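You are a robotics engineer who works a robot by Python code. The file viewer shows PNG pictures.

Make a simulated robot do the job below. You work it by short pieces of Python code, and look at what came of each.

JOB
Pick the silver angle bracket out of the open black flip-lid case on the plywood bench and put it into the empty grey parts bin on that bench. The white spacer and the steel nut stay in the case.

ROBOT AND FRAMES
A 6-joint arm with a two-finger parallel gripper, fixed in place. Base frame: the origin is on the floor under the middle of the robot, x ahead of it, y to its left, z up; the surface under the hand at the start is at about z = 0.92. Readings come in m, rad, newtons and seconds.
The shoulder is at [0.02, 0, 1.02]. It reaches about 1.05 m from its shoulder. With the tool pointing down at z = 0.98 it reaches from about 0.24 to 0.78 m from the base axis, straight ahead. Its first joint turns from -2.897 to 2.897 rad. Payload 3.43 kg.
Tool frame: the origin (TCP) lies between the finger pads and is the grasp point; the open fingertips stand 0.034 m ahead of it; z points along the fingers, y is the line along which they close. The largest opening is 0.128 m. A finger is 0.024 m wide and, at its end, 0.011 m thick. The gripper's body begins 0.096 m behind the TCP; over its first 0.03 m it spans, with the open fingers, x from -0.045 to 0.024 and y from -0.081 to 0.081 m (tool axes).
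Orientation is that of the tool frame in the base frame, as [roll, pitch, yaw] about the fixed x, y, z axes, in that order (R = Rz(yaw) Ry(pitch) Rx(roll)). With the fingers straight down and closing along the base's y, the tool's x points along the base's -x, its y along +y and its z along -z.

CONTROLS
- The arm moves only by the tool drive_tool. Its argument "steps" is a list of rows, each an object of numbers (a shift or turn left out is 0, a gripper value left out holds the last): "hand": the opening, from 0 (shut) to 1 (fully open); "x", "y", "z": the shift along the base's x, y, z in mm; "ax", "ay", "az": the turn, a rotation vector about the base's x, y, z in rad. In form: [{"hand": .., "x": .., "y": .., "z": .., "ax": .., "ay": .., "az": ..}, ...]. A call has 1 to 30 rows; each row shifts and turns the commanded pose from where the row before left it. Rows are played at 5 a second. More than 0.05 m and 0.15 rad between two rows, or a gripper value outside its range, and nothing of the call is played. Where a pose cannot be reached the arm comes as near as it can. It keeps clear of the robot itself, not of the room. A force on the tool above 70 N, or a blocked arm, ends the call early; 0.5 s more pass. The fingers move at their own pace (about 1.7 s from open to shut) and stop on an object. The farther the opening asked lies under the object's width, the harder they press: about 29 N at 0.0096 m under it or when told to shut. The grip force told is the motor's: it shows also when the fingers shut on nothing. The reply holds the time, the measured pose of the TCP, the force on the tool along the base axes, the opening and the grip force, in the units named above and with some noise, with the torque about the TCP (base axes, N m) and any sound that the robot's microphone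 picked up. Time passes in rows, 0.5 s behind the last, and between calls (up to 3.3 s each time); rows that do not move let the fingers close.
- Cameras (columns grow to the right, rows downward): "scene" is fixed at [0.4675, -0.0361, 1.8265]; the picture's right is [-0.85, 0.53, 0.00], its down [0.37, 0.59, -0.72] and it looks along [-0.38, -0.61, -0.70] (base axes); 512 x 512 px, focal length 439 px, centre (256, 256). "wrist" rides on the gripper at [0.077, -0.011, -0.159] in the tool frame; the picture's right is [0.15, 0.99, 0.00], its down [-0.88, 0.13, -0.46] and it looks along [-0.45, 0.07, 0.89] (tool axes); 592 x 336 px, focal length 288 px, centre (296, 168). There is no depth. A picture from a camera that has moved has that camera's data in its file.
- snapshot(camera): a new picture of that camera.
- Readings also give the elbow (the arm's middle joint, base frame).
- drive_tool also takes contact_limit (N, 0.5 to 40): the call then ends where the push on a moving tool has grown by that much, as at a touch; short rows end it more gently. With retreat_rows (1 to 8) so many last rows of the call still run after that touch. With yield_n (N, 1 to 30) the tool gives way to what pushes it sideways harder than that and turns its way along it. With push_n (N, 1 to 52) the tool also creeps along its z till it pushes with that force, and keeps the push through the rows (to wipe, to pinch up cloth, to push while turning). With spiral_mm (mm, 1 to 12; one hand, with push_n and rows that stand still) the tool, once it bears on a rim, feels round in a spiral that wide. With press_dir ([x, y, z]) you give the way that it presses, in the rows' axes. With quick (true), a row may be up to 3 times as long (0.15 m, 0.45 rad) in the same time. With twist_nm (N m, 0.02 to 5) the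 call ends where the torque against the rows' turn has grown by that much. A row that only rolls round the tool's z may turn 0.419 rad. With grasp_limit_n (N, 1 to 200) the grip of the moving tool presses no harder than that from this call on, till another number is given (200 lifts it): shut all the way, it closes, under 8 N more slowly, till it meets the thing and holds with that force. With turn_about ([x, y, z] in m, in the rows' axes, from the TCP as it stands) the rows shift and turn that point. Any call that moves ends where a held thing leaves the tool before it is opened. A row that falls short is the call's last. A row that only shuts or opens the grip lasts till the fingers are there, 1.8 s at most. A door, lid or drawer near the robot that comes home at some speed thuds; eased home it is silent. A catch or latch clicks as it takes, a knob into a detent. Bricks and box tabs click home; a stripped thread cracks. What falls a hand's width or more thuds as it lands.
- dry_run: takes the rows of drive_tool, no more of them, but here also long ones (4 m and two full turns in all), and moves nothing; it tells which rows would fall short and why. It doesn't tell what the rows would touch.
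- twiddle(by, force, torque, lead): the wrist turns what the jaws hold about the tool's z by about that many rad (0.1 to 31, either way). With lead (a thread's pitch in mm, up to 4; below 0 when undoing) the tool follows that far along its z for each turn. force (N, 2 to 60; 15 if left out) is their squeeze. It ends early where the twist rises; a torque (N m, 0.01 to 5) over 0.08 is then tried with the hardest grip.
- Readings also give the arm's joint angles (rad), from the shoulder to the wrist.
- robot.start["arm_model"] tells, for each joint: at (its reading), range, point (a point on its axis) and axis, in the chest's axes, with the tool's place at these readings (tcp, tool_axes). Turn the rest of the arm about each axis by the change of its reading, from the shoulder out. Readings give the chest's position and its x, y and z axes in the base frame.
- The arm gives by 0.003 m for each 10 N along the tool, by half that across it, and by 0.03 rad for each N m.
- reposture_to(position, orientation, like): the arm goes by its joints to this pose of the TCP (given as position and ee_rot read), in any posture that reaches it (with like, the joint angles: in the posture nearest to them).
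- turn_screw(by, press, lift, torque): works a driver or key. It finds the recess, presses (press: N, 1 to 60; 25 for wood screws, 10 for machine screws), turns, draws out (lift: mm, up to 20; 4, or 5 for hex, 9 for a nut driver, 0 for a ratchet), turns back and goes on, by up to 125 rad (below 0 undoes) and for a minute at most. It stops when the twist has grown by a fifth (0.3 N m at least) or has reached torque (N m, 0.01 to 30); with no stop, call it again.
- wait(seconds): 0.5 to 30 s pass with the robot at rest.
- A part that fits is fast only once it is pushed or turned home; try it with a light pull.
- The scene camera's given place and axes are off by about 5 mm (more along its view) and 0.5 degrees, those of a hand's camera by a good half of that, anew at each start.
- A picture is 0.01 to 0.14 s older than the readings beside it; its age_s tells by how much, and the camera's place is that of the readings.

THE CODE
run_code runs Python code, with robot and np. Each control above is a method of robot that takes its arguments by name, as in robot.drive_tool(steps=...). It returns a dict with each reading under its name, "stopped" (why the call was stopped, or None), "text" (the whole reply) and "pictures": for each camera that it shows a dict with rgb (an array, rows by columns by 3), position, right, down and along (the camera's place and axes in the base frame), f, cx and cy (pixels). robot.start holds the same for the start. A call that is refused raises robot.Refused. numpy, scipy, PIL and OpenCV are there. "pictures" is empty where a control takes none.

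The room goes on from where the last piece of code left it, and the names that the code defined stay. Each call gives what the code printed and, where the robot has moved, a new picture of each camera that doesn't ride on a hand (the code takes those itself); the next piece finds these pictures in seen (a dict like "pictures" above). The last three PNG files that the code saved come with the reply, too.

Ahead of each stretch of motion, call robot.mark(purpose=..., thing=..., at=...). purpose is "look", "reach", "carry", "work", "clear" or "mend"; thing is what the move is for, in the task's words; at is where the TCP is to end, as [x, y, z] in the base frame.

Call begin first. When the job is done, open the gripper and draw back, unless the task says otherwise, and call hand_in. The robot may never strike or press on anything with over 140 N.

Request:
begin()

```text
The code runs in /workdir/runs/start0.
time_s: 0.0
position: [-0.1779, -0.3355, 1.25]
ee_rot: [3.141, -0.002, 3.14]
force: [-0.6, 0.2, 0.6]
ft_torque: [-0.01, 0.01, 0.03]
grip_width: 0.128
grip_force: 0.0
joint angles: [2.101, -0.117, 0.0, 1.58, 0.0, 1.677, -2.101]
elbow: [0.0227, 0.008, 1.4187]
chest position: [-0.0001, -0.0007, 1.0181]
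chest axes: [[1.0, -0.0004, 0.0001], [0.0004, 1.0, 0.0], [-0.0001, 0.0, 1.0]]
at 0 s; pictures: scene
```

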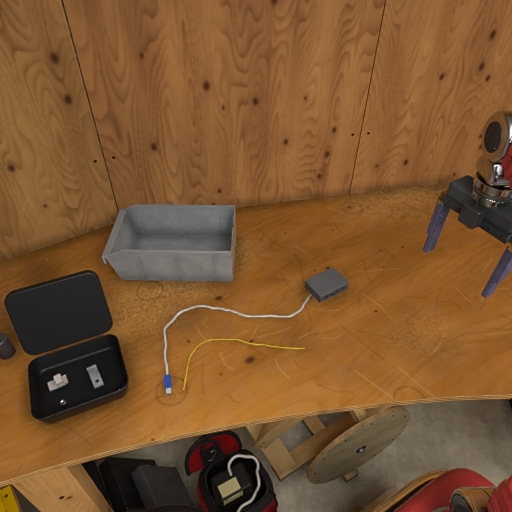

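```python
from PIL import Image
import cv2
print({k:v for k,v in robot.start.items() if k not in ('pictures',)})
s=robot.snapshot(camera='scene'); w=robot.snapshot(camera='wrist')
S=s['pictures']['scene']; W=w['pictures']['wrist']
for P in (S,W): print({k:v for k,v in P.items() if k!='rgb'})
Image.fromarray(S['rgb']).resize((1280,1280),Image.LANCZOS).save('s.png')
Image.fromarray(S['rgb'][260:440,0:180]).resize((1080,1080),Image.BICUBIC).save('c.png')
Image.fromarray(W['rgb']).resize((1184,672),Image.LANCZOS).save('w.png')
```

```text
{'stopped': None, 'text': 'time_s: 0.0\nposition: [-0.1779, -0.3355, 1.25]\nee_rot: [3.141, -0.002, 3.14]\nforce: [-0.6, 0.2, 0.6]\nft_torque: [-0.01, 0.01, 0.03]\ngrip_width: 0.128\ngrip_force: 0.0\njoint angles: [2.101, -0.117, 0.0, 1.58, 0.0, 1.677, -2.101]\nelbow: [0.0227, 0.008, 1.4187]\nchest position: [-0.0001, -0.0007, 1.0181]\nchest axes: [[1.0, -0.0004, 0.0001], [0.0004, 1.0, 0.0], [-0.0001, 0.0, 1.0]]', 'time_s': 0.0, 'position': [-0.1779, -0.3355, 1.25], 'ee_rot': [3.141, -0.002, 3.14], 'force': [-0.6, 0.2, 0.6], 'ft_torque': [-0.01, 0.01, 0.03], 'grip_width': 0.128, 'grip_force': 0.0, 'joint angles': [2.101, -0.117, 0.0, 1.58, 0.0, 1.677, -2.101], 'elbow': [0.0227, 0.008, 1.4187], 'chest position': [-0.0001, -0.0007, 1.0181], 'chest axes': [[1.0, -0.0004, 0.0001], [0.0004, 1.0, 0.0], [-0.0001, 0.0, 1.0]], 'arm_model': {'at': [2.1005, -0.11729, 0.0, 1.5804, -0.0007, 1.67726, -2.10068], 'range': [[-2.86234, 2.86234], [-1.46608, 2.05949], [0.0, 0.0], [0.03491, 2.56563], [-2.86234, 2.86234], [-2.00713, 2.00713], [-3.00197, 3.00197]], 'point': [[0.02, 0.0, -0.1735], [0.0201, 0.0, 0.0015], [0.0271, 0.0121, 0.1202], [0.0235, 0.0059, 0.4018], [-0.0389, -0.1006, 0.4555], [-0.176, -0.3349, 0.4848], [-0.1761, -0.335, 0.4148]], 'axis': [[-0.0001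, 0.0, -1.0], [0.8629, -0.5053, 0.0], [0.0, 0.0, 0.0], [0.8629, -0.5053, 0.0], [-0.5024, -0.8579, 0.1075], [0.8629, -0.5054, -0.0007], [-0.0012, -0.0007, -1.0]], 'slides': [False, False, False, False, False, False, False], 'tcp': [-0.1764, -0.3351, 0.2338], 'tool_axes': [[-1.0, -0.0001, 0.0012], [-0.0001, 1.0, -0.0007], [-0.0012, -0.0007, -1.0]]}}
{'position': array([ 0.4675, -0.0361,  1.8265]), 'right': array([-0.8469,  0.5317,  0.    ]), 'down': array([ 0.3714,  0.5916, -0.7156]), 'along': array([-0.3805, -0.606 , -0.6985]), 'f': 438.9, 'cx': 256.0, 'cy': 256.0, 'age_s': 0.045}
{'position': array([-0.2534, -0.346 ,  1.4091]), 'right': array([-1.473e-01,  9.891e-01, -1.000e-04]), 'down': array([0.8809, 0.1312, 0.4548]), 'along': array([ 0.4498,  0.0669, -0.8906]), 'f': 287.7, 'cx': 296.0, 'cy': 168.0, 'age_s': 0.029}
at 0 s; pictures: s.png, c.png, w.png
```

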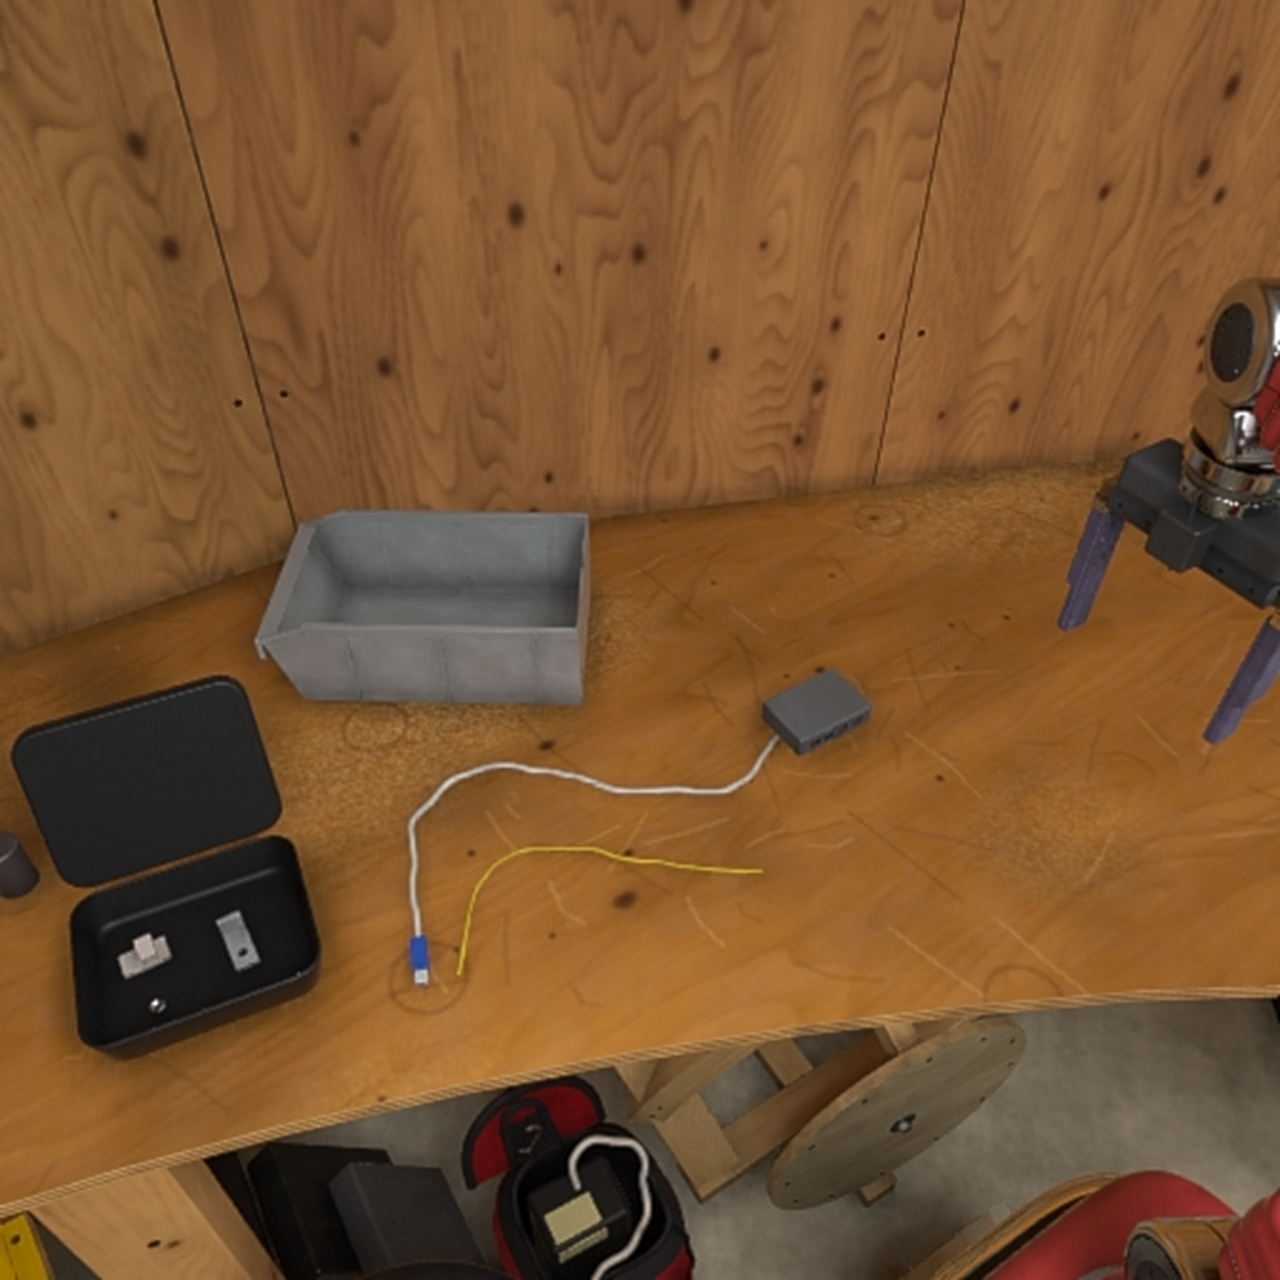

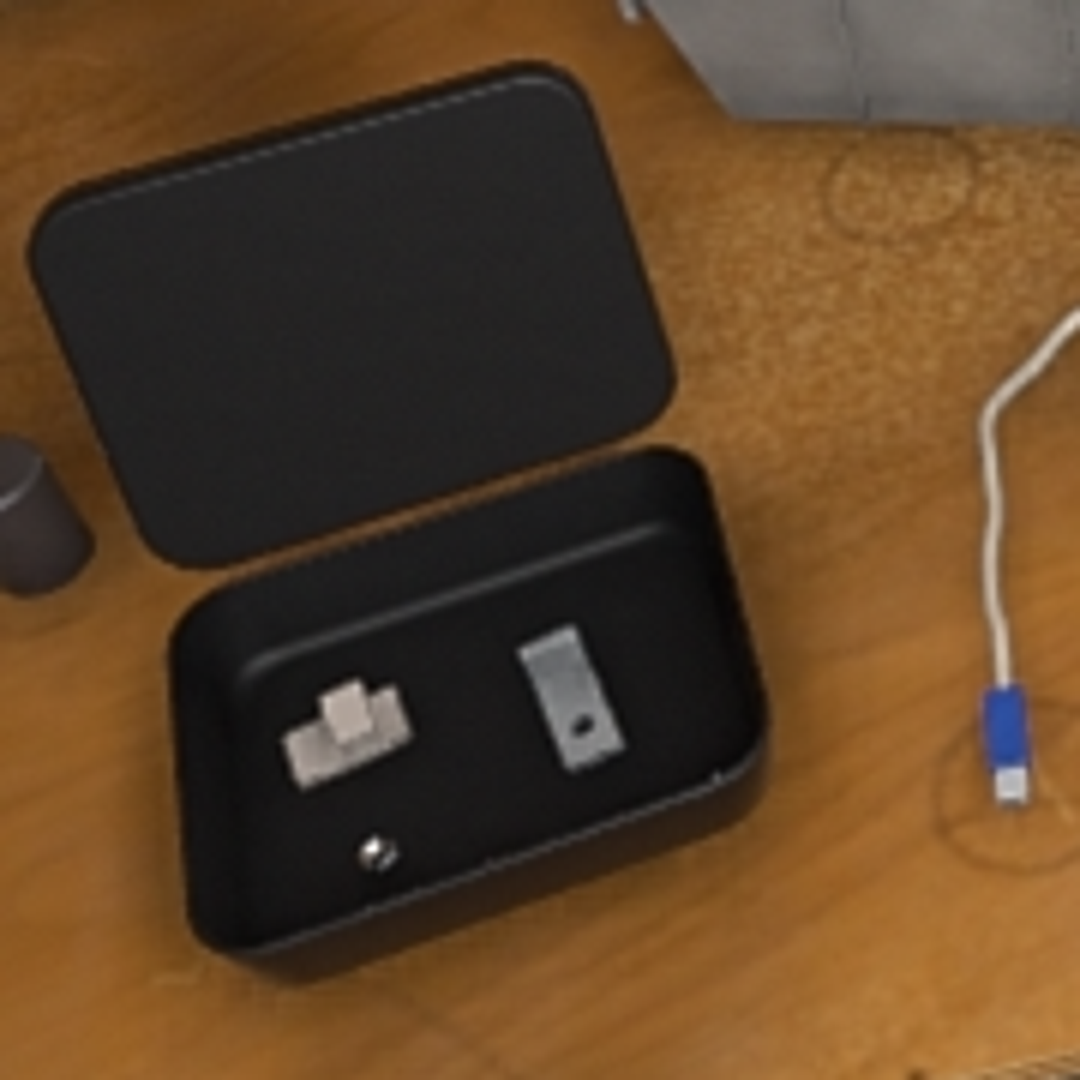

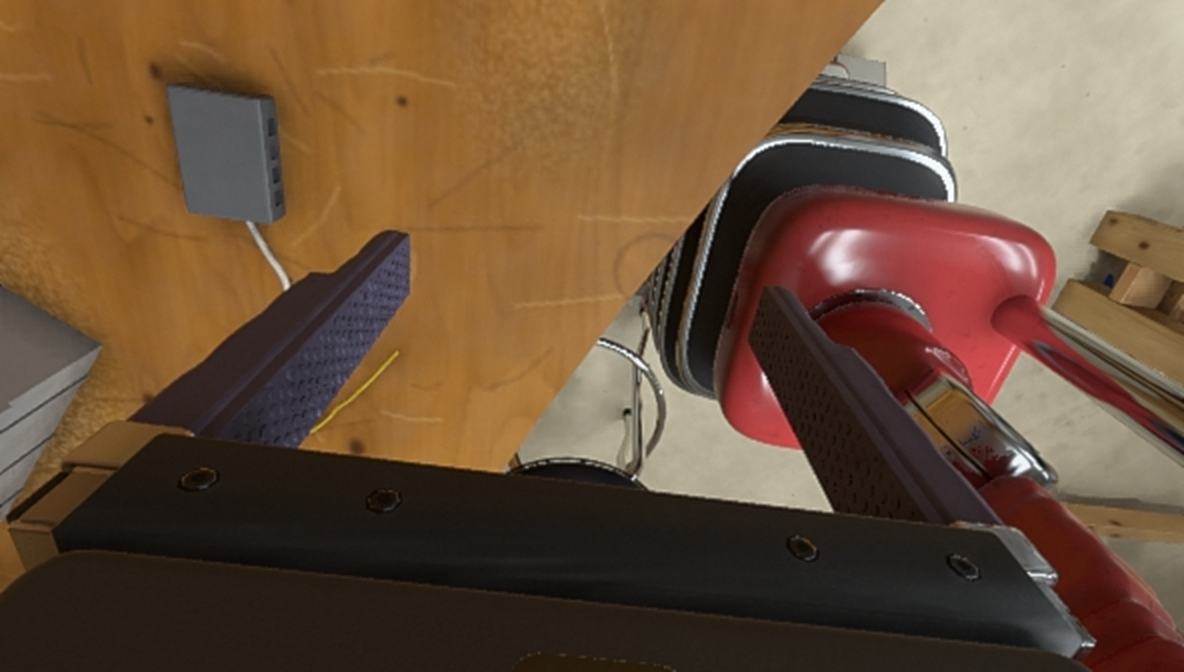

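```python
np.set_printoptions(precision=4,suppress=True)
def ray(P,u,v):
    d=P['along']+P['right']*(u-P['cx'])/P['f']+P['down']*(v-P['cy'])/P['f']; return np.array(P['position']),d/np.linalg.norm(d)
def onz(P,u,v,z):
    o,d=ray(P,u,v); return o+d*(z-o[2])/d[2]
def proj(P,X):
    d=np.array(X)-P['position']; z=d@P['along']; return np.array([P['cx']+P['f']*(d@P['right'])/z,P['cy']+P['f']*(d@P['down'])/z])
def tri(*obs):
    A=np.zeros((3,3));b=np.zeros(3)
    for P,u,v in obs:
        o,d=ray(P,u,v);M=np.eye(3)-np.outer(d,d);A+=M;b+=M@o
    X=np.linalg.solve(A,b); return X,[proj(P,X)-[u,v] for P,u,v in obs]
print(tri((S,939/2.5,778/2.5),(W,402/2,101/2)))
print(tri((S,625/2.5,900/2.5),(W,356/2,446/2)))
print(tri((S,762/2.5,871/2.5),(W,398/2,352/2)))
print(tri((S,820/2.5,670/2.5),(W,157/2,72/2)))
c=lambda x,y:(x/6,260+y/6)
for n,p,z in [('br near L',c(570,772),.924),('br near R',c(625,748),.924),('br far L',c(518,650),.945),('br far R',c(573,625),.945),('hole',c(583,724),.926),('spacer',c(350,740),.93),('nut',c(378,853),.927),
  ('rim FL',c(165,610),.97),('rim FR',c(700,430),.97),('rim NR',c(785,755),.97),('rim NL',c(200,975),.97),('bottom n',c(310,983),.92),('bottom n',c(740,820),.92)]:
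    print(n,onz(S,*p,z))
for n,p,z in [('bin bot NL',(303,700),.92),('bin bot NR',(582,703),.92)]+[(k,p,z) for z in (1.0,1.02,1.04) for k,p in [('top NR',(583,629)),('top FR',(588,514)),('top FL',(340,512)),('top NL',(305,626))]]:
    print(n,onz(S,p[0]/2.5,p[1]/2.5,z))
for p in [(0,660),(290,560),(600,520),(880,487),(1110,460)]: print('wall',onz(S,p[0]/2.5,p[1]/2.5,.92))
ims=[robot.snapshot(camera='scene')['pictures']['scene']['rgb'].astype(float) for i in range(8)]
Sm=np.mean(ims,0)
Image.fromarray((255*(Sm[330:430,20:140]/255)**0.6).astype(np.uint8)).resize((1200,1000),Image.BICUBIC).save('c.png')
Image.fromarray(Sm[190:300,90:250].astype(np.uint8)).resize((1280,880),Image.BICUBIC).save('b.png')
```

```text
(array([-0.1896, -0.489 ,  0.9087]), [array([-0.7204, -0.6869]), array([ 1.6559, -0.198 ])])
(array([ 0.1698, -0.5398,  0.9067]), [array([-0.4916, -0.7363]), array([ 1.0476, -0.2681])])
(array([ 0.0414, -0.4922,  0.9139]), [array([-0.524 , -0.6393]), array([ 1.0678, -0.2239])])
(array([-0.1825, -0.6793,  0.9111]), [array([-0.3157, -0.6059]), array([1.5846, 0.0916])])
br near L [ 0.5094 -0.6499  0.924 ]
br near R [ 0.4887 -0.6487  0.924 ]
br far L [ 0.5094 -0.6961  0.945 ]
br far R [ 0.4884 -0.6957  0.945 ]
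hole [ 0.4989 -0.6656  0.926 ]
spacer [ 0.575  -0.7028  0.93  ]
nut [ 0.5785 -0.6533  0.927 ]
rim FL [ 0.6149 -0.7643  0.97  ]
rim FR [ 0.4179 -0.7373  0.97  ]
rim NR [ 0.4401 -0.5844  0.97  ]
rim NL [ 0.6353 -0.6112  0.97  ]
bottom n [ 0.6128 -0.6211  0.92  ]
bottom n [ 0.4622 -0.5999  0.92  ]
bin bot NL [ 0.3445 -0.9418  0.92  ]
bin bot NR [ 0.0821 -0.7717  0.92  ]
top NR [ 0.0607 -0.8007  1.    ]
top FR [-0.0461 -0.9736  1.    ]
top FL [ 0.2091 -1.1386  1.    ]
top NL [ 0.3156 -0.9663  1.    ]
top NR [ 0.0706 -0.7822  1.02  ]
top FR [-0.0337 -0.951   1.02  ]
top FL [ 0.2154 -1.1119  1.02  ]
top NL [ 0.3193 -0.9438  1.02  ]
top NR [ 0.0804 -0.7637  1.04  ]
top FR [-0.0213 -0.9283  1.04  ]
top FL [ 0.2216 -1.0852  1.04  ]
top NL [ 0.323  -0.9213  1.04  ]
wall [ 0.6207 -1.1895  0.92  ]
wall [ 0.2747 -1.1844  0.92  ]
wall [-0.1029 -1.0447  0.92  ]
wall [-0.4675 -0.9024  0.92  ]
wall [-0.787  -0.7775  0.92  ]
at 0 s; pictures: c.png, b.png
```

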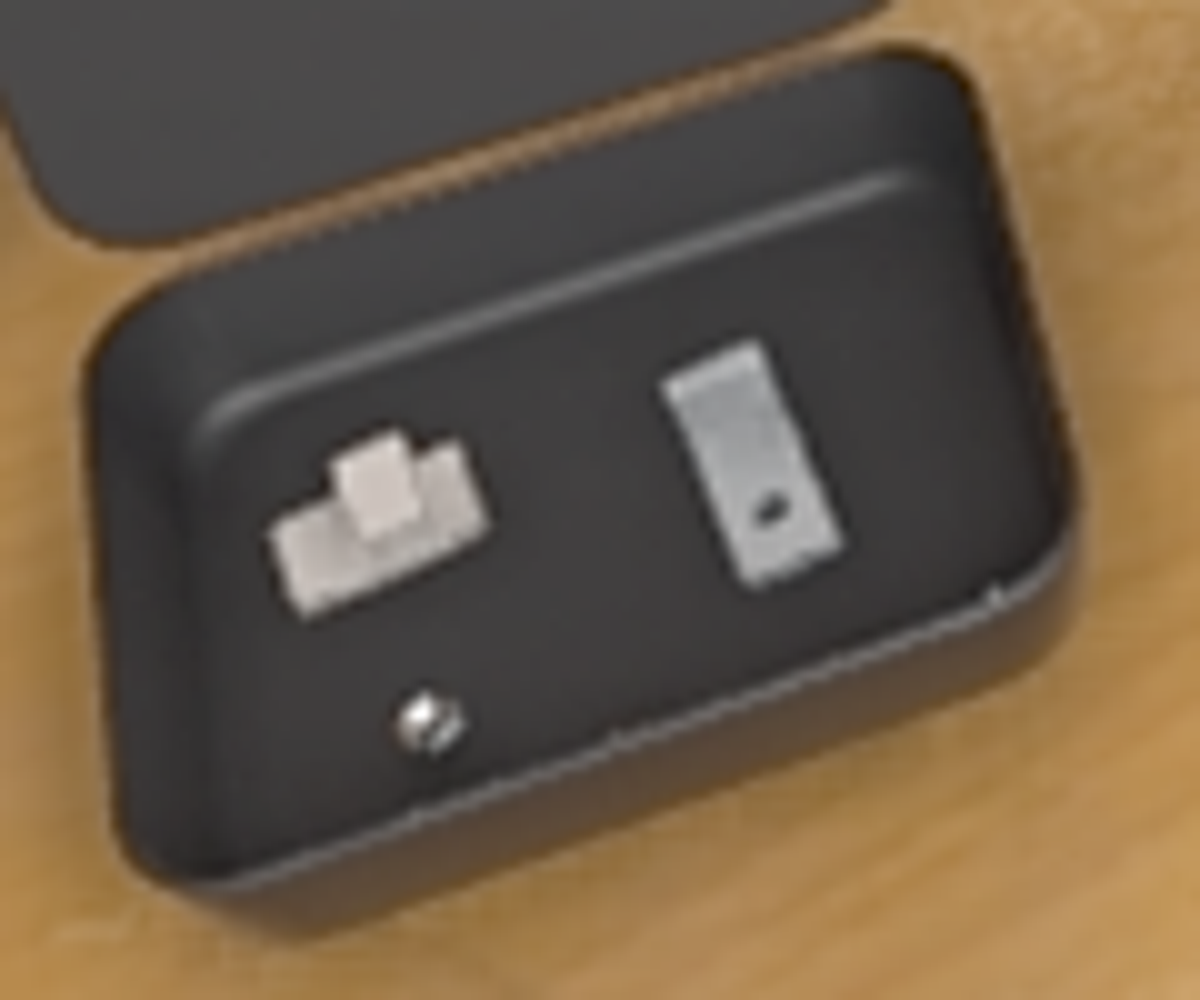

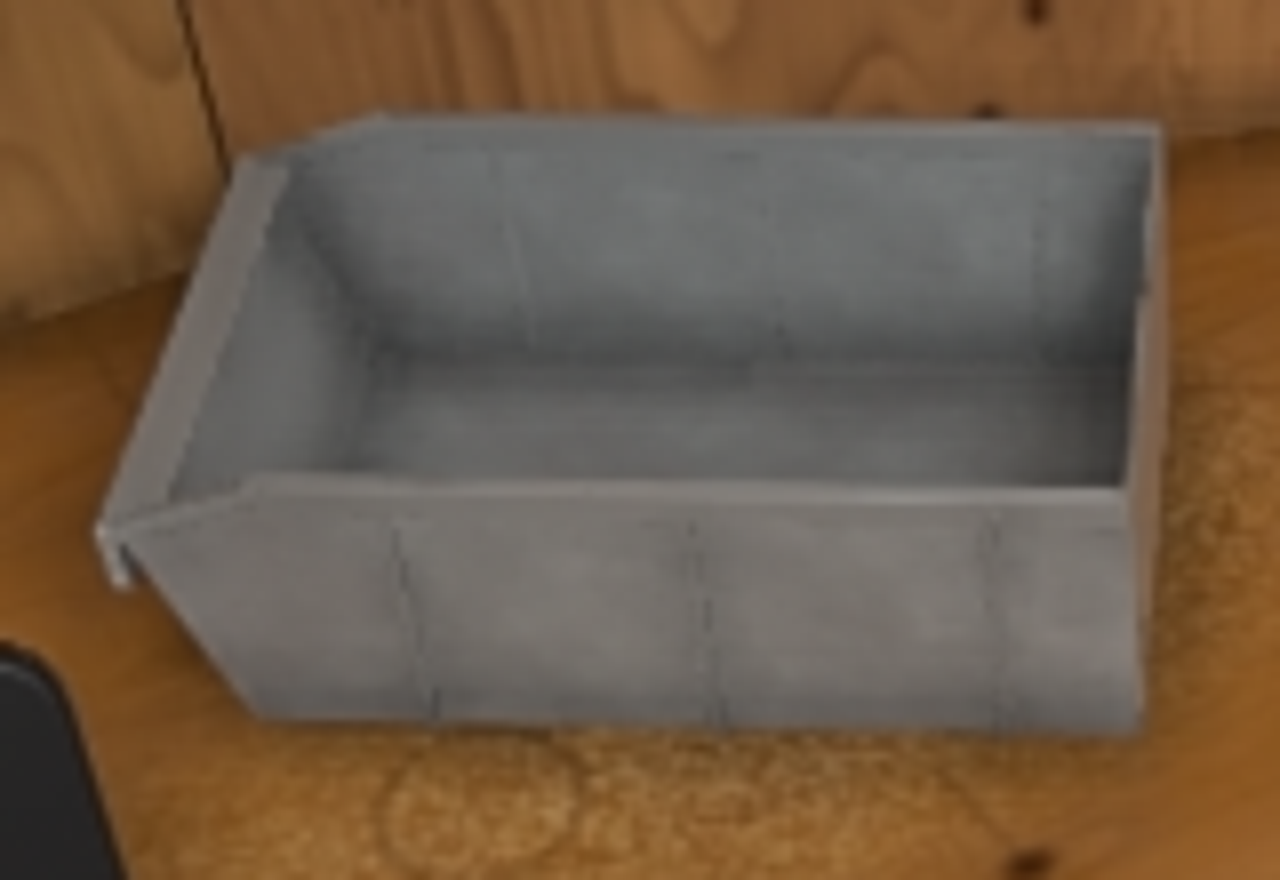

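```python
from scipy.spatial.transform import Rotation as Ro, Slerp
def Rof(r): return Ro.from_euler('xyz',r['ee_rot'])
def Rt(head,tilt):
    # head: azimuth (deg) the fingers lean toward; camera on the outer side
    h=np.array([np.cos(np.radians(head)),np.sin(np.radians(head)),0]);t=np.radians(tilt);up=np.array([0,0,1.])
    z=h*np.sin(t)-up*np.cos(t);x=h*np.cos(t)+up*np.sin(t)
    return Ro.from_matrix(np.c_[x,np.cross(z,x),z])
def ease(n,a=0.3):
    t=(np.arange(n)+.5)/n; v=np.sin(np.pi/2*np.clip(np.minimum(t,1-t)/a,0,1)); return np.r_[0,np.cumsum(v)/v.sum()].clip(0,1)
def rows_from(Ps,Rs,H=None):
    out=[]
    for i in range(1,len(Ps)):
        d=(Ps[i]-Ps[i-1])*1000; a=(Rs[i]*Rs[i-1].inv()).as_rotvec()
        r=dict(x=float(d[0]),y=float(d[1]),z=float(d[2]),ax=float(a[0]),ay=float(a[1]),az=float(a[2]))
        if H is not None: r['hand']=float(H[i])
        out.append(r)
    return out
def line(p0,R0,p1,R1,n,h0=None,h1=None,a=.3):
    s=ease(n,a);p0=np.array(p0);p1=np.array(p1)
    Ps=p0+s[:,None]*(p1-p0);Rs=Slerp([0,1],Ro.concatenate([R0,R1]))(s)
    return rows_from(Ps,Rs,None if h0 is None else h0+(h1-h0)*s)
Rg=Rt(-91,24); zg=Rg.as_matrix()[:,2]
tip=np.array([0.499,-0.685,0.93]); pre=tip-zg*(0.034+0.095)
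print(pre)
rows=line(robot.start['position'],Rof(robot.start),pre,Rg,22,1,0.37)
print(robot.dry_run(steps=rows)['text'])
print(robot.dry_run(steps=rows+line(pre,Rg,tip-zg*.03,Rg,5))['text'])
```

```text
[ 0.4999 -0.6325  1.0478]
every row is in reach
every row is in reach
at 0 s; pictures: scene
```

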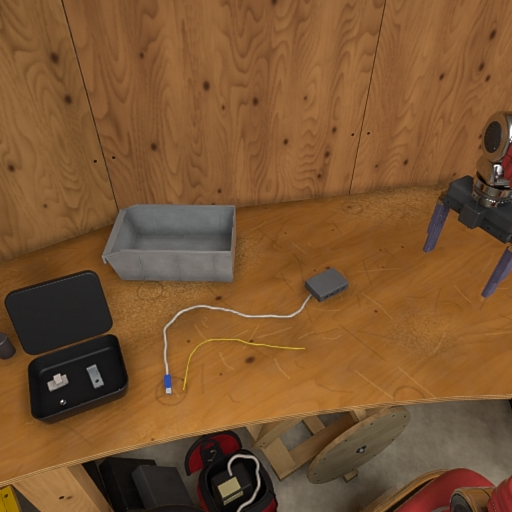

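```python
robot.mark(purpose='reach',thing='silver angle bracket',at=pre.tolist())
r=robot.drive_tool(steps=rows); print(r['text'])
def avg(cam,n=6):
    Ps=[robot.snapshot(camera=cam)['pictures'][cam] for i in range(n)]
    P=dict(Ps[-1]);P['rgb']=np.mean([p['rgb'] for p in Ps],0).astype(np.uint8);return P
W1=avg('wrist');print({k:v for k,v in W1.items() if k!='rgb'})
Image.fromarray(W1['rgb']).resize((1776,1008),Image.BICUBIC).save('w.png')
```

```text
time_s: 5.6
position: [0.5017, -0.632, 1.0508]
ee_rot: [3.14, -0.419, -1.587]
force: [0.0, -0.4, 0.0]
ft_torque: [0.02, 0.01, 0.0]
grip_width: 0.049
grip_force: 0.0
joint angles: [0.831, 0.798, 0.0, 0.843, -0.305, 1.203, -2.318]
elbow: [0.2328, -0.232, 1.2725]
joints allow a turn about the tool's z of: [5.236, -0.698]
chest position: [0.0003, -0.0008, 1.0181]
chest axes: [[1.0, -0.0003, -0.0003], [0.0003, 1.0, 0.0], [0.0003, 0.0, 1.0]]
{'position': array([ 0.5128, -0.6379,  1.2273]), 'right': array([-0.9913, -0.1164,  0.0604]), 'down': array([-0.1129,  0.992 ,  0.0573]), 'along': array([-0.0666,  0.05  , -0.9965]), 'f': 287.7, 'cx': 296.0, 'cy': 168.0, 'age_s': 0.017}
at 6 s; pictures: scene, w.png
```

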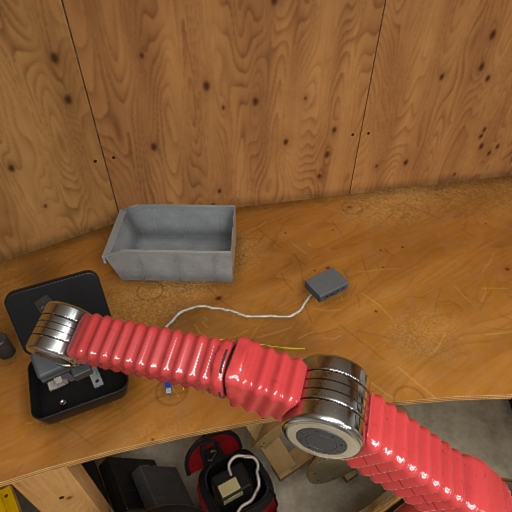

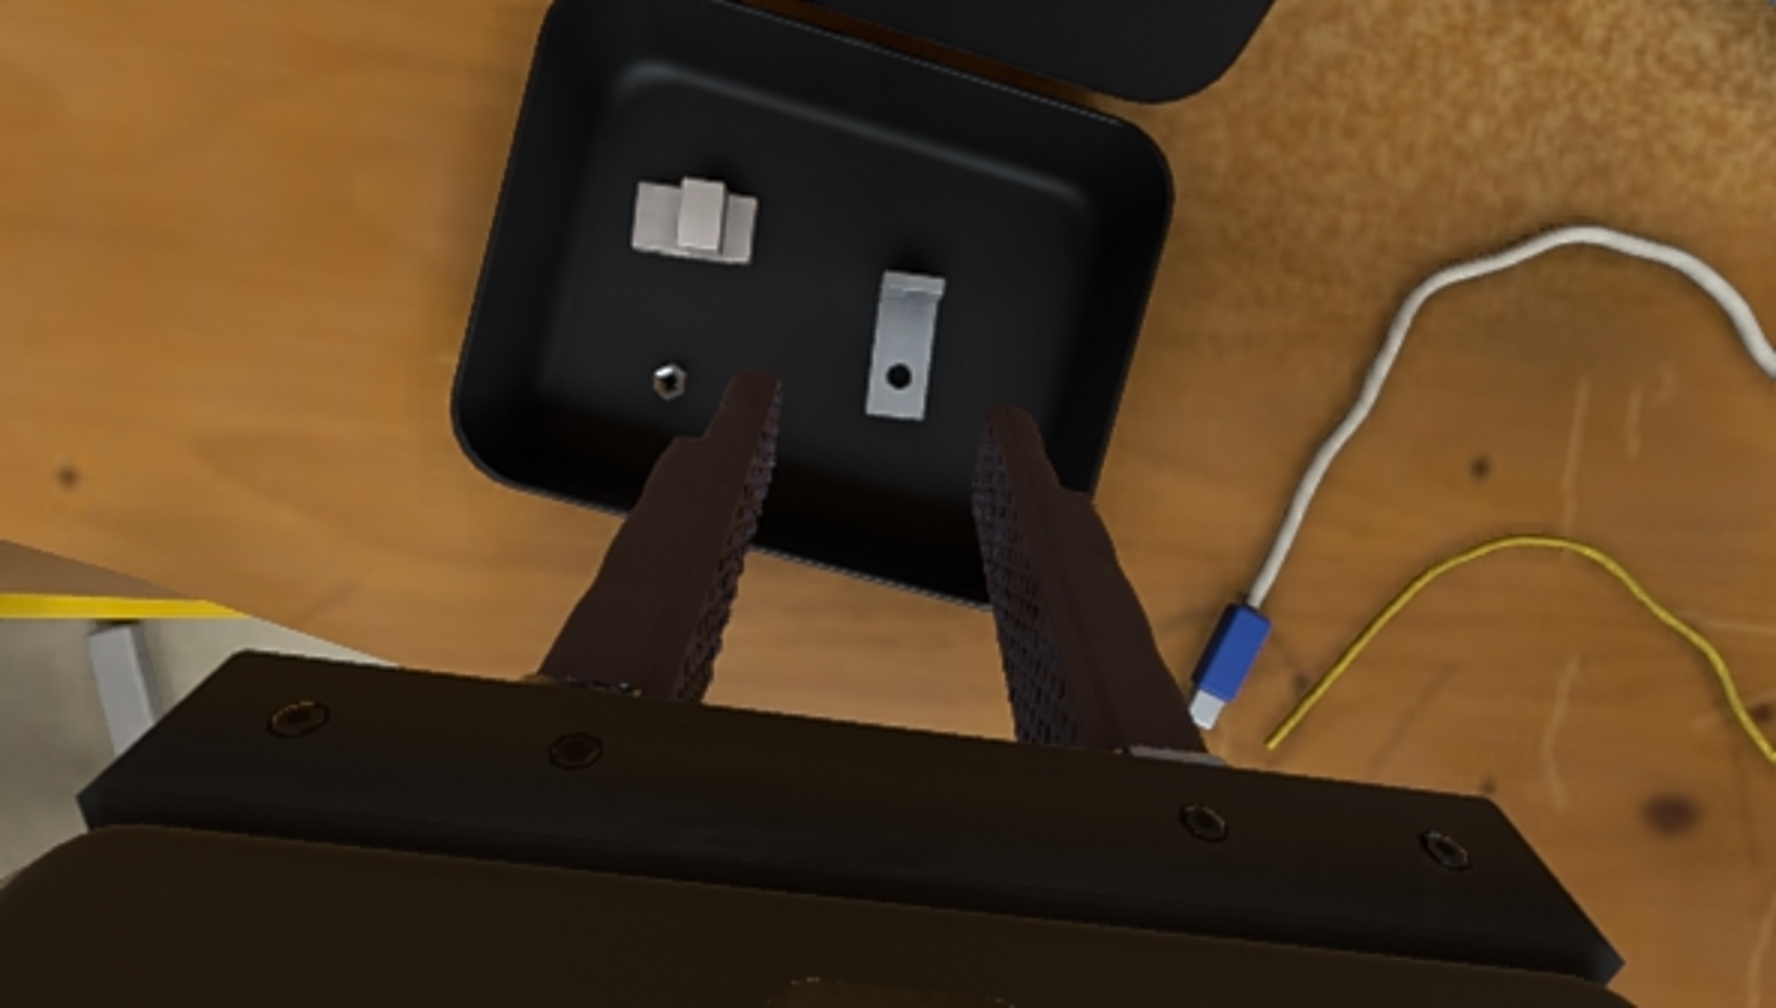

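```python
r1=r
w3=lambda x,y:(x/3,y/3); c10=lambda x,y:(20+x/10,330+y/10); s25=lambda x,y:(x/2.5,y/2.5)
prs=dict(hole=(c10(771,509),w3(899,376)),nL=(c10(748,585),w3(866,413)),nR=(c10(845,543),w3(923,419)),tL=(c10(660,380),w3(885,270)),tR=(c10(757,338),w3(945,277)),
 nut=(c10(430,718),w3(669,381)),spTL=(c10(330,457),w3(683,178)),spTR=(c10(397,428),w3(725,181)),spL=(c10(268,528),w3(638,182)),
 knot=(s25(625,900),w3(1670,812)),knot2=(s25(471,853),w3(1480,467)),yel=(s25(459,975),w3(1270,747)),usb=(s25(421,985),w3(1200,726)))
for k,(a,b) in prs.items(): print(k,tri((S,*a),(W1,*b)))
print('knot ww',tri((W,356/2,446/2),(W1,*w3(1670,812))))
print('knot all',tri((W,356/2,446/2),(W1,*w3(1670,812)),(S,*s25(625,900))))
Image.fromarray(W1['rgb'][70:170,230:360]).resize((1300,1000),Image.BICUBIC).save('c.png')
R=Rof(r).as_matrix();p=np.array(r['position'])
for sy in (-1,1):
  for sx in (-1,1): print(sy,sx,(proj(W1,p+R@[sx*.012,sy*.0245,.034])-[230,70])*10)
```

```text
hole (array([ 0.4966, -0.6672,  0.9238]), [array([ 1.0947, -0.7443]), array([-2.607 ,  0.1189])])
nL (array([ 0.5068, -0.6533,  0.9207]), [array([ 1.2515, -0.7685]), array([-2.824 ,  0.0078])])
nR (array([ 0.4856, -0.6536,  0.9183]), [array([ 0.9248, -0.6782]), array([-2.2158,  0.1587])])
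tL (array([ 0.5068, -0.6985,  0.9443]), [array([ 1.2679, -0.8119]), array([-3.2011,  0.1007])])
tR (array([ 0.4858, -0.6992,  0.9421]), [array([ 0.754 , -0.5952]), array([-2.0512,  0.2635])])
nut (array([ 0.5759, -0.6568,  0.9221]), [array([ 1.4539, -0.3773]), array([-2.8445, -0.7048])])
spTL (array([ 0.5759, -0.7222,  0.937 ]), [array([ 1.7562, -0.3174]), array([-3.649 , -1.3624])])
spTR (array([ 0.5619, -0.7231,  0.9359]), [array([ 1.3968, -0.3555]), array([-2.9554, -0.8827])])
spL (array([ 0.5945, -0.724 ,  0.9199]), [array([ 1.8194, -0.2027]), array([-3.5547, -1.5749])])
knot (array([ 0.1707, -0.5354,  0.9123]), [array([ 0.1416, -0.489 ]), array([-1.2491,  0.2846])])
knot2 (array([ 0.2729, -0.6606,  0.9158]), [array([ 0.1574, -0.5371]), array([-1.318 ,  0.5886])])
yel (array([ 0.3394, -0.5467,  0.916 ]), [array([ 0.4526, -0.7138]), array([-1.6903,  0.3459])])
usb (array([ 0.3718, -0.5532,  0.922 ]), [array([ 0.9088, -1.2806]), array([-3.0762,  0.5894])])
knot ww (array([ 0.1674, -0.5378,  0.9116]), [array([1.1169, 0.3826]), array([ 1.0859, -1.7499])])
knot all (array([ 0.1689, -0.5374,  0.9104]), [array([1.5409, 0.5901]), array([-1.0859, -1.9299]), array([ 0.3438, -1.0308])])
-1 -1 [301.1094 828.9164]
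-1 1 [331.9518 516.8442]
1 -1 [957.5763 916.5416]
1 1 [1022.7919  614.0833]
at 6 s; pictures: c.png
```

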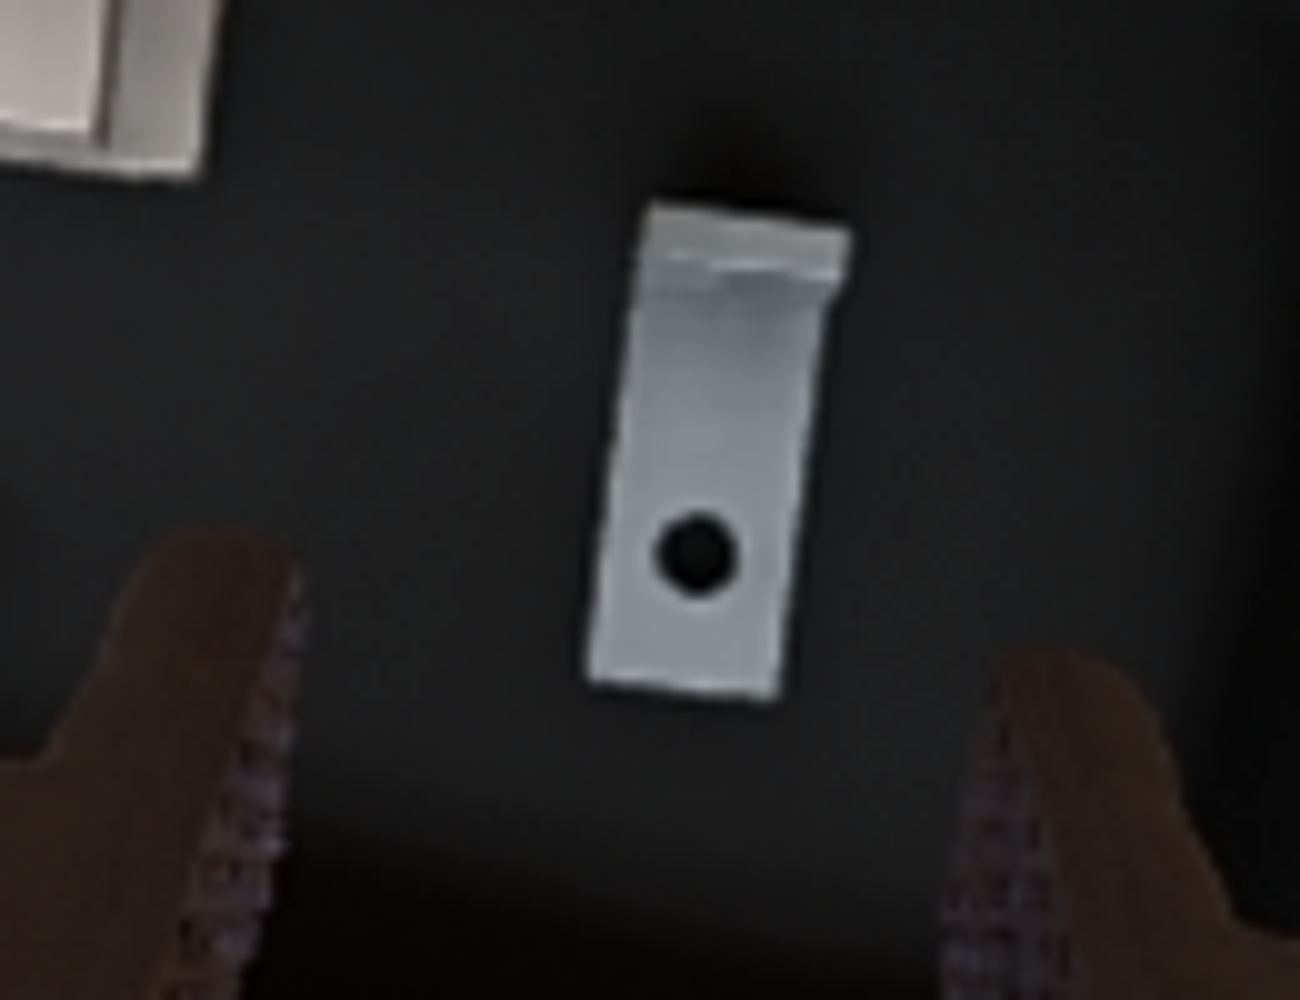

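```python
from scipy.optimize import least_squares
def adj(P,e):
    M=np.c_[P['right'],P['down'],P['along']];M2=M@Ro.from_rotvec(e[3:]).as_matrix()
    Q=dict(P);Q['position']=P['position']+M@e[:3];Q['right'],Q['down'],Q['along']=M2.T;return Q
cams={'S':S,'W':W,'W1':W1}
obs={k:[('S',a),('W1',b)] for k,(a,b) in prs.items()}
obs['knot'].append(('W',(178,223)))
obs['k3']=[('S',s25(939,778)),('W',(201,50.5))];obs['k4']=[('S',s25(820,670)),('W',(78.5,36))];obs['y2']=[('S',s25(762,871)),('W',(199,176))]
obs['k5']=[('S',s25(553,935)),('W1',w3(1765,710))]
obs['k6']=[('S',s25(786,676)),('W',(149/2,120/2))]
obs.pop('k5')
plane=['knot','knot2','k3','k4','k6']
R0=Rof(robot.start).as_matrix();p0=np.array(robot.start['position'])
known=[('W1',p+R@[.011,-.0245,.034],(230+29.8,70+54.5),1.2),('W1',p+R@[.011,.0245,.034],(330,135),1.2),
       ('W',p0+R0@[.011,-.064,.034],(408/2,233/2),1.2),('W',p0+R0@[.011,.064,.034],(765/2,287/2),1.2),
       ('S',p0+R0@[-.011,-.069,.034],s25(1066,628),1.5),('S',p0+R0@[-.011,.069,.034],s25(1209,741),1.5)]
def BA():
    keys=list(obs);X0=[tri(*[(cams[c],*uv) for c,uv in obs[k]])[0] for k in keys]
    def cs(x): return {k:adj(P,x[:6] if k[0]=='S' else x[6:12]) for k,P in cams.items()}
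    def f(x):
        C=cs(x);res=list(x[:12]/[.004,.004,.008,.007,.007,.007,.0025,.0025,.004,.004,.004,.004]);res.append((x[12]-.92)/.005)
        for i,k in enumerate(keys):
            X=x[13+3*i:16+3*i]
            for c,uv in obs[k]: res+=list((proj(C[c],X)-uv)/(.5 if c[0]=='S' else .9))
            if k in plane: res.append((X[2]-x[12])/.0005)
        for c,X,uv,s in known: res+=list((proj(C[c],X)-uv)/s)
        return np.array(res)
    o=least_squares(f,np.r_[np.zeros(12),.92,np.ravel(X0)],x_scale=.003)
    sd=np.sqrt(np.diag(np.linalg.inv(o.jac.T@o.jac)))
    print('cost',o.cost,o.x[:13],sd[12]);
    X={k:o.x[13+3*i:16+3*i] for i,k in enumerate(keys)}
    for i,k in enumerate(keys): print(k,X[k],sd[13+3*i:16+3*i])
    print(o.fun[-2*len(known):])
    return cs(o.x),X,o.x
C,X,ex=BA()
zb=ex[12];b8=lambda x,y:(90+x/8,190+y/8)
print('botNL',onz(C['S'],*b8(255,718),zb),'botNR',onz(C['S'],*b8(1142,735),zb),onz(C['W'],51,174,zb))
print('floor far',onz(C['S'],*b8(380,352),zb+.004),onz(C['S'],*b8(1120,368),zb+.004))
for z in (1.02,1.03,1.04,1.05): print(z,[onz(C['S'],*b8(*q),z)[:2] for q in [(1127,492),(1163,123),(380,114),(250,478)]])
Image.fromarray(W['rgb'][120:280,0:100]).resize((600,960),Image.BICUBIC).save('c.png')
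```

```text
cost 10.610472795132283 [ 0.0001 -0.0032  0.0092  0.0009  0.001  -0.0054  0.0019 -0.002  -0.0024
 -0.0008 -0.0009 -0.0027  0.9136] 0.001796869426899519
hole [ 0.4925 -0.6702  0.9219] [0.0009 0.0013 0.0041]
nL [ 0.5027 -0.6558  0.9196] [0.0009 0.0012 0.0039]
nR [ 0.4814 -0.6564  0.9167] [0.0009 0.0012 0.0039]
tL [ 0.5028 -0.7022  0.9412] [0.0009 0.0016 0.0046]
tR [ 0.4817 -0.7033  0.9381] [0.0009 0.0016 0.0044]
nut [ 0.5716 -0.6582  0.9239] [0.001  0.0012 0.004 ]
spTL [ 0.5718 -0.7236  0.9382] [0.0012 0.0021 0.0052]
spTR [ 0.558  -0.7251  0.9361] [0.0011 0.0021 0.0053]
spL [ 0.5901 -0.7247  0.9224] [0.0013 0.0021 0.0052]
knot [ 0.1662 -0.5385  0.9135] [0.0012 0.0012 0.0018]
knot2 [ 0.2673 -0.6644  0.9137] [0.0012 0.0013 0.0018]
yel [ 0.3347 -0.5492  0.9163] [0.0012 0.0011 0.0026]
usb [ 0.367  -0.5556  0.9222] [0.0011 0.0011 0.0026]
k3 [-0.1917 -0.4904  0.9136] [0.0015 0.0016 0.0018]
k4 [-0.1844 -0.6808  0.9137] [0.0016 0.002  0.0019]
y2 [ 0.038  -0.4928  0.9193] [0.0015 0.0017 0.0028]
k6 [-0.146  -0.6942  0.9136] [0.0016 0.002  0.0019]
[ 1.1495  1.3253 -0.5625  0.6554 -0.0436 -0.8997 -0.0057 -1.6439 -0.6477
 -0.4068 -0.2469 -0.8812]
botNL [ 0.3364 -0.9493  0.9136] botNR [ 0.0759 -0.7788  0.9136] [ 0.0804 -0.7815  0.9136]
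floor far [ 0.2295 -1.1058  0.9176] [-0.0106 -0.9468  0.9176]
1.02 [array([ 0.0714, -0.7897]), array([-0.038 , -0.9553]), array([ 0.2071, -1.1126]), array([ 0.3155, -0.9482])]
1.03 [array([ 0.0763, -0.7804]), array([-0.0318, -0.9439]), array([ 0.2103, -1.0992]), array([ 0.3174, -0.9369])]
1.04 [array([ 0.0812, -0.7711]), array([-0.0255, -0.9326]), array([ 0.2135, -1.0859]), array([ 0.3192, -0.9257])]
1.05 [array([ 0.0861, -0.7618]), array([-0.0193, -0.9212]), array([ 0.2167, -1.0726]), array([ 0.321 , -0.9144])]
at 6 s; pictures: c.png
```

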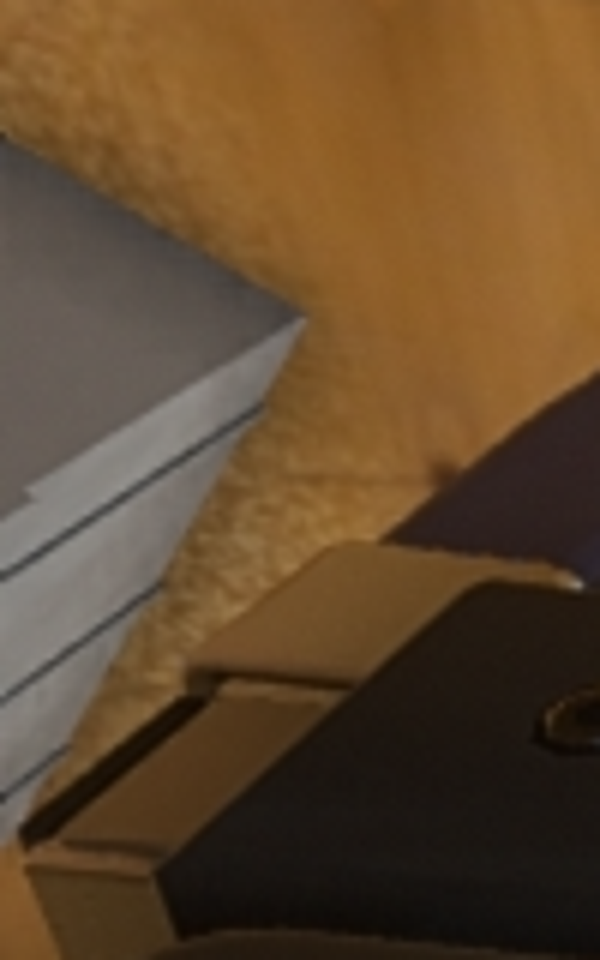

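```python
B0=np.array([.077,-.779,0]);bu=np.array([.838,-.546,0]);bv=np.array([-.546,-.838,0]);BM=np.c_[bu,bv,[0,0,1]]
def boxpts(x,y,z,st=.006):
    g=[np.linspace(a,b,max(2,int((b-a)/st)+1)) for a,b in (x,y,z)];P=np.array(np.meshgrid(*g)).reshape(3,-1).T
    m=np.zeros(len(P),bool)
    for i,(a,b) in enumerate((x,y,z)): m|=np.isclose(P[:,i],a)|np.isclose(P[:,i],b)
    return P[m]
fing=boxpts((-.013,.013),(-.042,.042),(-.096,.034))
Gf=np.r_[fing,boxpts((-.025,.025),(-.062,.062),(-.14,-.096)),boxpts((-.045,-.024),(-.028,.028),(-.14,-.096))]
Gc=np.r_[fing,boxpts((-.045,.025),(-.081,.081),(-.14,-.096))]
walls=[((0,0,.9),(.33,.005,1.033)),((0,0,.9),(.005,.196,1.033)),((0,.191,.9),(.33,.196,1.033))]
def clear(p,R,G):
    Q=(R.apply(G)+p-B0)@BM
    return min(np.linalg.norm(np.maximum(np.maximum(np.array(a)-Q,Q-np.array(b)),0),axis=1).min() for a,b in walls)
def reach(p,R): return np.linalg.norm(p-R.apply([0,0,.251])-[.02,0,1.0196])
for t in (22,24,26,28,32,36):
    best=[]
    for u in np.arange(.05,.2,.01):
      for v in np.arange(.05,.16,.01):
        for h in (-60,-70,-80,-90,-100):
            R_=Rt(h,t);tp=B0+u*bu+v*bv+[0,0,.929];p_=tp-R_.apply([0,0,.034]);rr=reach(p_,R_)
            if .778<rr<.79: best.append((clear(p_,R_,Gf),clear(p_,R_,Gc),u,v,h,rr))
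    best.sort(reverse=True);print(t,np.array(best[:2]))
```

```text
22 [[  0.       0.       0.09     0.05   -80.       0.7891]
 [  0.       0.       0.09     0.05   -90.       0.7898]]
24 [[  0.       0.       0.1      0.05   -70.       0.7886]
 [  0.       0.       0.1      0.05   -80.       0.7856]]
26 [[  0.       0.       0.12     0.05   -80.       0.7886]
 [  0.       0.       0.11     0.06   -80.       0.7897]]
28 [[  0.       0.       0.13     0.05   -70.       0.7884]
 [  0.       0.       0.13     0.05   -80.       0.7855]]
32 [[  0.       0.       0.16     0.05   -70.       0.7891]
 [  0.       0.       0.16     0.05   -80.       0.7865]]
36 [[  0.       0.       0.19     0.05   -80.       0.7888]
 [  0.       0.       0.18     0.06   -80.       0.789 ]]
at 6 s; pictures: none, as the robot has not moved
```

```python
def minz(tpxy,R,G,m=.007):
    Q=(R.apply(G-[0,0,.034])+tpxy-B0)@BM;z=.925
    for a,b in walls:
        d=np.linalg.norm(np.maximum(np.maximum(np.array(a[:2])-Q[:,:2],Q[:,:2]-np.array(b[:2])),0),axis=1);k=d<m
        if k.any(): z=max(z,(b[2]+np.sqrt(m*m-d[k]**2)-Q[k,2]).max())
    return z
for t in (18,20,22,24,26,28,32,36,40,45,50):
    best=[]
    for h in (-50,-60,-70,-80,-90,-100,-110,-123):
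      R_=Rt(h,t)
      for u in np.arange(.04,.25,.01):
        for v in np.arange(.04,.165,.01):
            xy=B0+u*bu+v*bv
            if not .77<reach(xy+[0,0,.94]-R_.apply([0,0,.034]),R_)<.8: continue
            z=minz(xy,R_,Gf);rr=reach(xy+[0,0,z]-R_.apply([0,0,.034]),R_)
            if rr<.795: best.append((z,minz(xy,R_,Gc),u,v,h,rr))
    best.sort();print(t,np.array(best[:3]))
```

```text
18 []
20 []
22 []
24 [[   0.9638    0.9638    0.07      0.07   -100.        0.7947]
 [   0.972     0.972     0.07      0.07    -90.        0.793 ]
 [   0.9746    0.9746    0.07      0.07    -80.        0.7937]]
26 [[   0.9531    0.9531    0.08      0.08    -80.        0.792 ]
 [   0.9534    0.9534    0.08      0.08    -90.        0.7921]
 [   0.9606    0.9606    0.07      0.07   -110.        0.7928]]
28 [[   0.9463    0.9463    0.08      0.09   -100.        0.7929]
 [   0.9463    0.9463    0.09      0.09    -90.        0.7945]
 [   0.9463    0.9463    0.09      0.09    -80.        0.7944]]
32 [[   0.944     0.9434    0.06      0.09   -123.        0.791 ]
 [   0.9496    0.9523    0.07      0.09   -110.        0.7791]
 [   0.9496    0.9535    0.08      0.09   -110.        0.7857]]
36 [[   0.9495    0.9613    0.1       0.13    -90.        0.7945]
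 [   0.9501    0.9501    0.06      0.09   -123.        0.7783]
 [   0.9501    0.9501    0.07      0.09   -123.        0.7852]]
40 [[   0.9554    0.9693    0.13      0.12    -70.        0.7944]
 [   0.956     0.9562    0.06      0.1    -123.        0.7731]
 [   0.956     0.9562    0.07      0.1    -123.        0.78  ]]
45 [[  0.9522   0.9799   0.13     0.15   -90.       0.7902]
 [  0.9532   0.9799   0.14     0.14   -80.       0.7885]
 [  0.9532   0.9799   0.15     0.14   -80.       0.7946]]
50 [[  0.9579   0.9909   0.16     0.14   -70.       0.789 ]
 [  0.9579   0.9909   0.17     0.14   -70.       0.7948]
 [  0.9669   0.9909   0.15     0.14   -70.       0.7846]]
at 6 s; pictures: none, as the robot has not moved
```

```python
# lid and rim
for z in (.96,.97): print('hinge',z,onz(C['S'],*c(640,430),z),onz(C['W1'],*w3(1120,98),z),'rim',onz(C['S'],*c(640,447),z),onz(C['W1'],*w3(1110,118),z))
for z in (1.0,1.03,1.06,1.09,1.12):
    q=onz(C['S'],*c(490,68),z);print(z,q,np.linalg.norm(q-onz(C['S'],*c(640,430),.965)))
br=np.array([[x,y,z] for x in (.4817,.5027) for y,z in ((-.656,.918),(-.7025,.918),(-.7025,.942))])
Rg2=Rt(-90.5,21);tipg=np.array([.4923,-.698,.9285]);pg=tipg-Rg2.apply([0,0,.034])
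brT=Rg2.inv().apply(br-pg)
fing=np.r_[boxpts((-.013,.013),(-.031,.031),(0,.034)),boxpts((-.013,.013),(-.042,.042),(-.096,0))]
Gf=np.r_[fing,boxpts((-.025,.025),(-.064,.064),(-.15,-.096)),boxpts((-.045,-.024),(-.028,.028),(-.15,-.096))]
Gc=np.r_[fing,boxpts((-.045,.025),(-.081,.081),(-.15,-.096))]
for t in (26,30,34,38,42):
    best=[]
    for h in (-80,-90,-100,-110):
     for ro in (0,15,30,45):
      R_=Rt(h,t)*Ro.from_euler('z',ro,degrees=True)
      for u in np.arange(.04,.2,.01):
        for v in np.arange(.06,.17,.01):
            xy=B0+u*bu+v*bv
            if not .775<reach(xy+[0,0,.94]-R_.apply([0,0,.034]),R_)<.797: continue
            z=minz(xy,R_,Gf);p_=xy+[0,0,z]-R_.apply([0,0,.034]);rr=reach(p_,R_)
            if rr<.793: best.append((z,(R_.apply(brT)+p_)[:,2].min(),minz(xy,R_,Gc),u,v,h,ro,rr))
    best.sort();print(t,np.array(best[:3]))
print(robot.dry_run(steps=line(r['position'],Rof(r),pg,Rg2,8))['text'])
```

```text
hinge 0.96 [ 0.4315 -0.76    0.96  ] [ 0.437 -0.76   0.96 ] rim [ 0.4341 -0.752   0.96  ] [ 0.4393 -0.7535  0.96  ]
hinge 0.97 [ 0.4319 -0.7517  0.97  ] [ 0.4398 -0.7555  0.97  ] rim [ 0.4345 -0.7438  0.97  ] [ 0.442  -0.7493  0.97  ]
1.0 [ 0.4266 -0.9462  1.    ] 0.19361672308657113
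1.03 [ 0.4279 -0.9133  1.03  ] 0.17036173511821262
1.06 [ 0.4292 -0.8803  1.06  ] 0.15662387884421416
1.09 [ 0.4305 -0.8474  1.09  ] 0.15495544957806112
1.12 [ 0.4319 -0.8145  1.12  ] 0.16572138239130157
26 [[  0.9441   0.9301   0.9501   0.09     0.07   -80.      30.       0.7882]
 [  0.9448   0.9308   0.946    0.08     0.07   -90.      30.       0.7826]
 [  0.9448   0.9308   0.9497   0.08     0.08   -90.      30.       0.7901]]
30 [[   0.9458    0.9281    0.9458    0.07      0.08   -110.       15.
     0.7794]
 [   0.9458    0.9281    0.9458    0.08      0.08   -110.       15.
     0.786 ]
 [   0.9458    0.9281    0.9466    0.09      0.08   -110.       15.
     0.7927]]
34 [[   0.9525    0.932     0.9629    0.09      0.12    -90.       15.
     0.7905]
 [   0.9532    0.9335    0.956     0.08      0.09   -110.        0.
     0.7782]
 [   0.9532    0.9335    0.9574    0.1       0.09   -110.        0.
     0.7916]]
38 [[  0.953    0.9306   0.9653   0.11     0.13   -90.       0.       0.7924]
 [  0.953    0.9306   0.9653   0.12     0.12   -80.       0.       0.7907]
 [  0.9541   0.9319   0.9865   0.12     0.12   -90.      30.       0.7912]]
42 [[  0.9567   0.932    0.994    0.13     0.13   -90.      30.       0.7883]
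 [  0.9567   0.932    0.9851   0.15     0.12   -80.      30.       0.7923]
 [  0.9574   0.9328   0.9966   0.14     0.12   -80.      30.       0.7863]]
every row is in reach
at 6 s; pictures: scene
```

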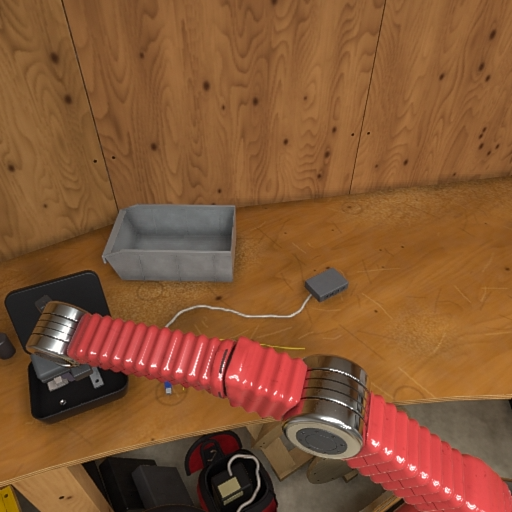

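```python
robot.mark(purpose='reach',thing='silver angle bracket',at=pg.tolist())
r=robot.drive_tool(steps=line(r1['position'],Rof(r1),pg,Rg2,9,a=.4)); print(r['text']);r2=r
W2=avg('wrist');C['W2']=adj(W2,ex[6:12])
im=cv2.resize(W2['rgb'][60:220,200:400],(1400,1120),interpolation=cv2.INTER_CUBIC)
for k in ('hole','nL','nR','tL','tR'):
    q=(proj(C['W2'],X[k])-[200,60])*7;cv2.circle(im,(int(q[0]),int(q[1])),4,(255,0,0),-1)
Image.fromarray(im).save('c.png');print(pg)
Image.fromarray(W2['rgb']).resize((1776,1008),Image.BICUBIC).save('w.png')
```

```text
time_s: 7.8
position: [0.4926, -0.6861, 0.9612]
ee_rot: [-3.138, -0.363, -1.583]
force: [-1.2, -0.8, 3.0]
ft_torque: [-0.02, 0.09, 0.0]
grip_width: 0.049
grip_force: 0.4
joint angles: [0.901, 1.002, 0.0, 0.679, -0.241, 1.182, -2.4]
elbow: [0.2399, -0.28, 1.1986]
joints allow a turn about the tool's z of: [5.411, -0.524]
chest position: [0.0003, -0.0008, 1.0181]
chest axes: [[1.0, -0.0002, -0.0003], [0.0002, 1.0, 0.0001], [0.0003, -0.0001, 1.0]]
[ 0.4924 -0.6858  0.9602]
at 8 s; pictures: scene, c.png, w.png
```

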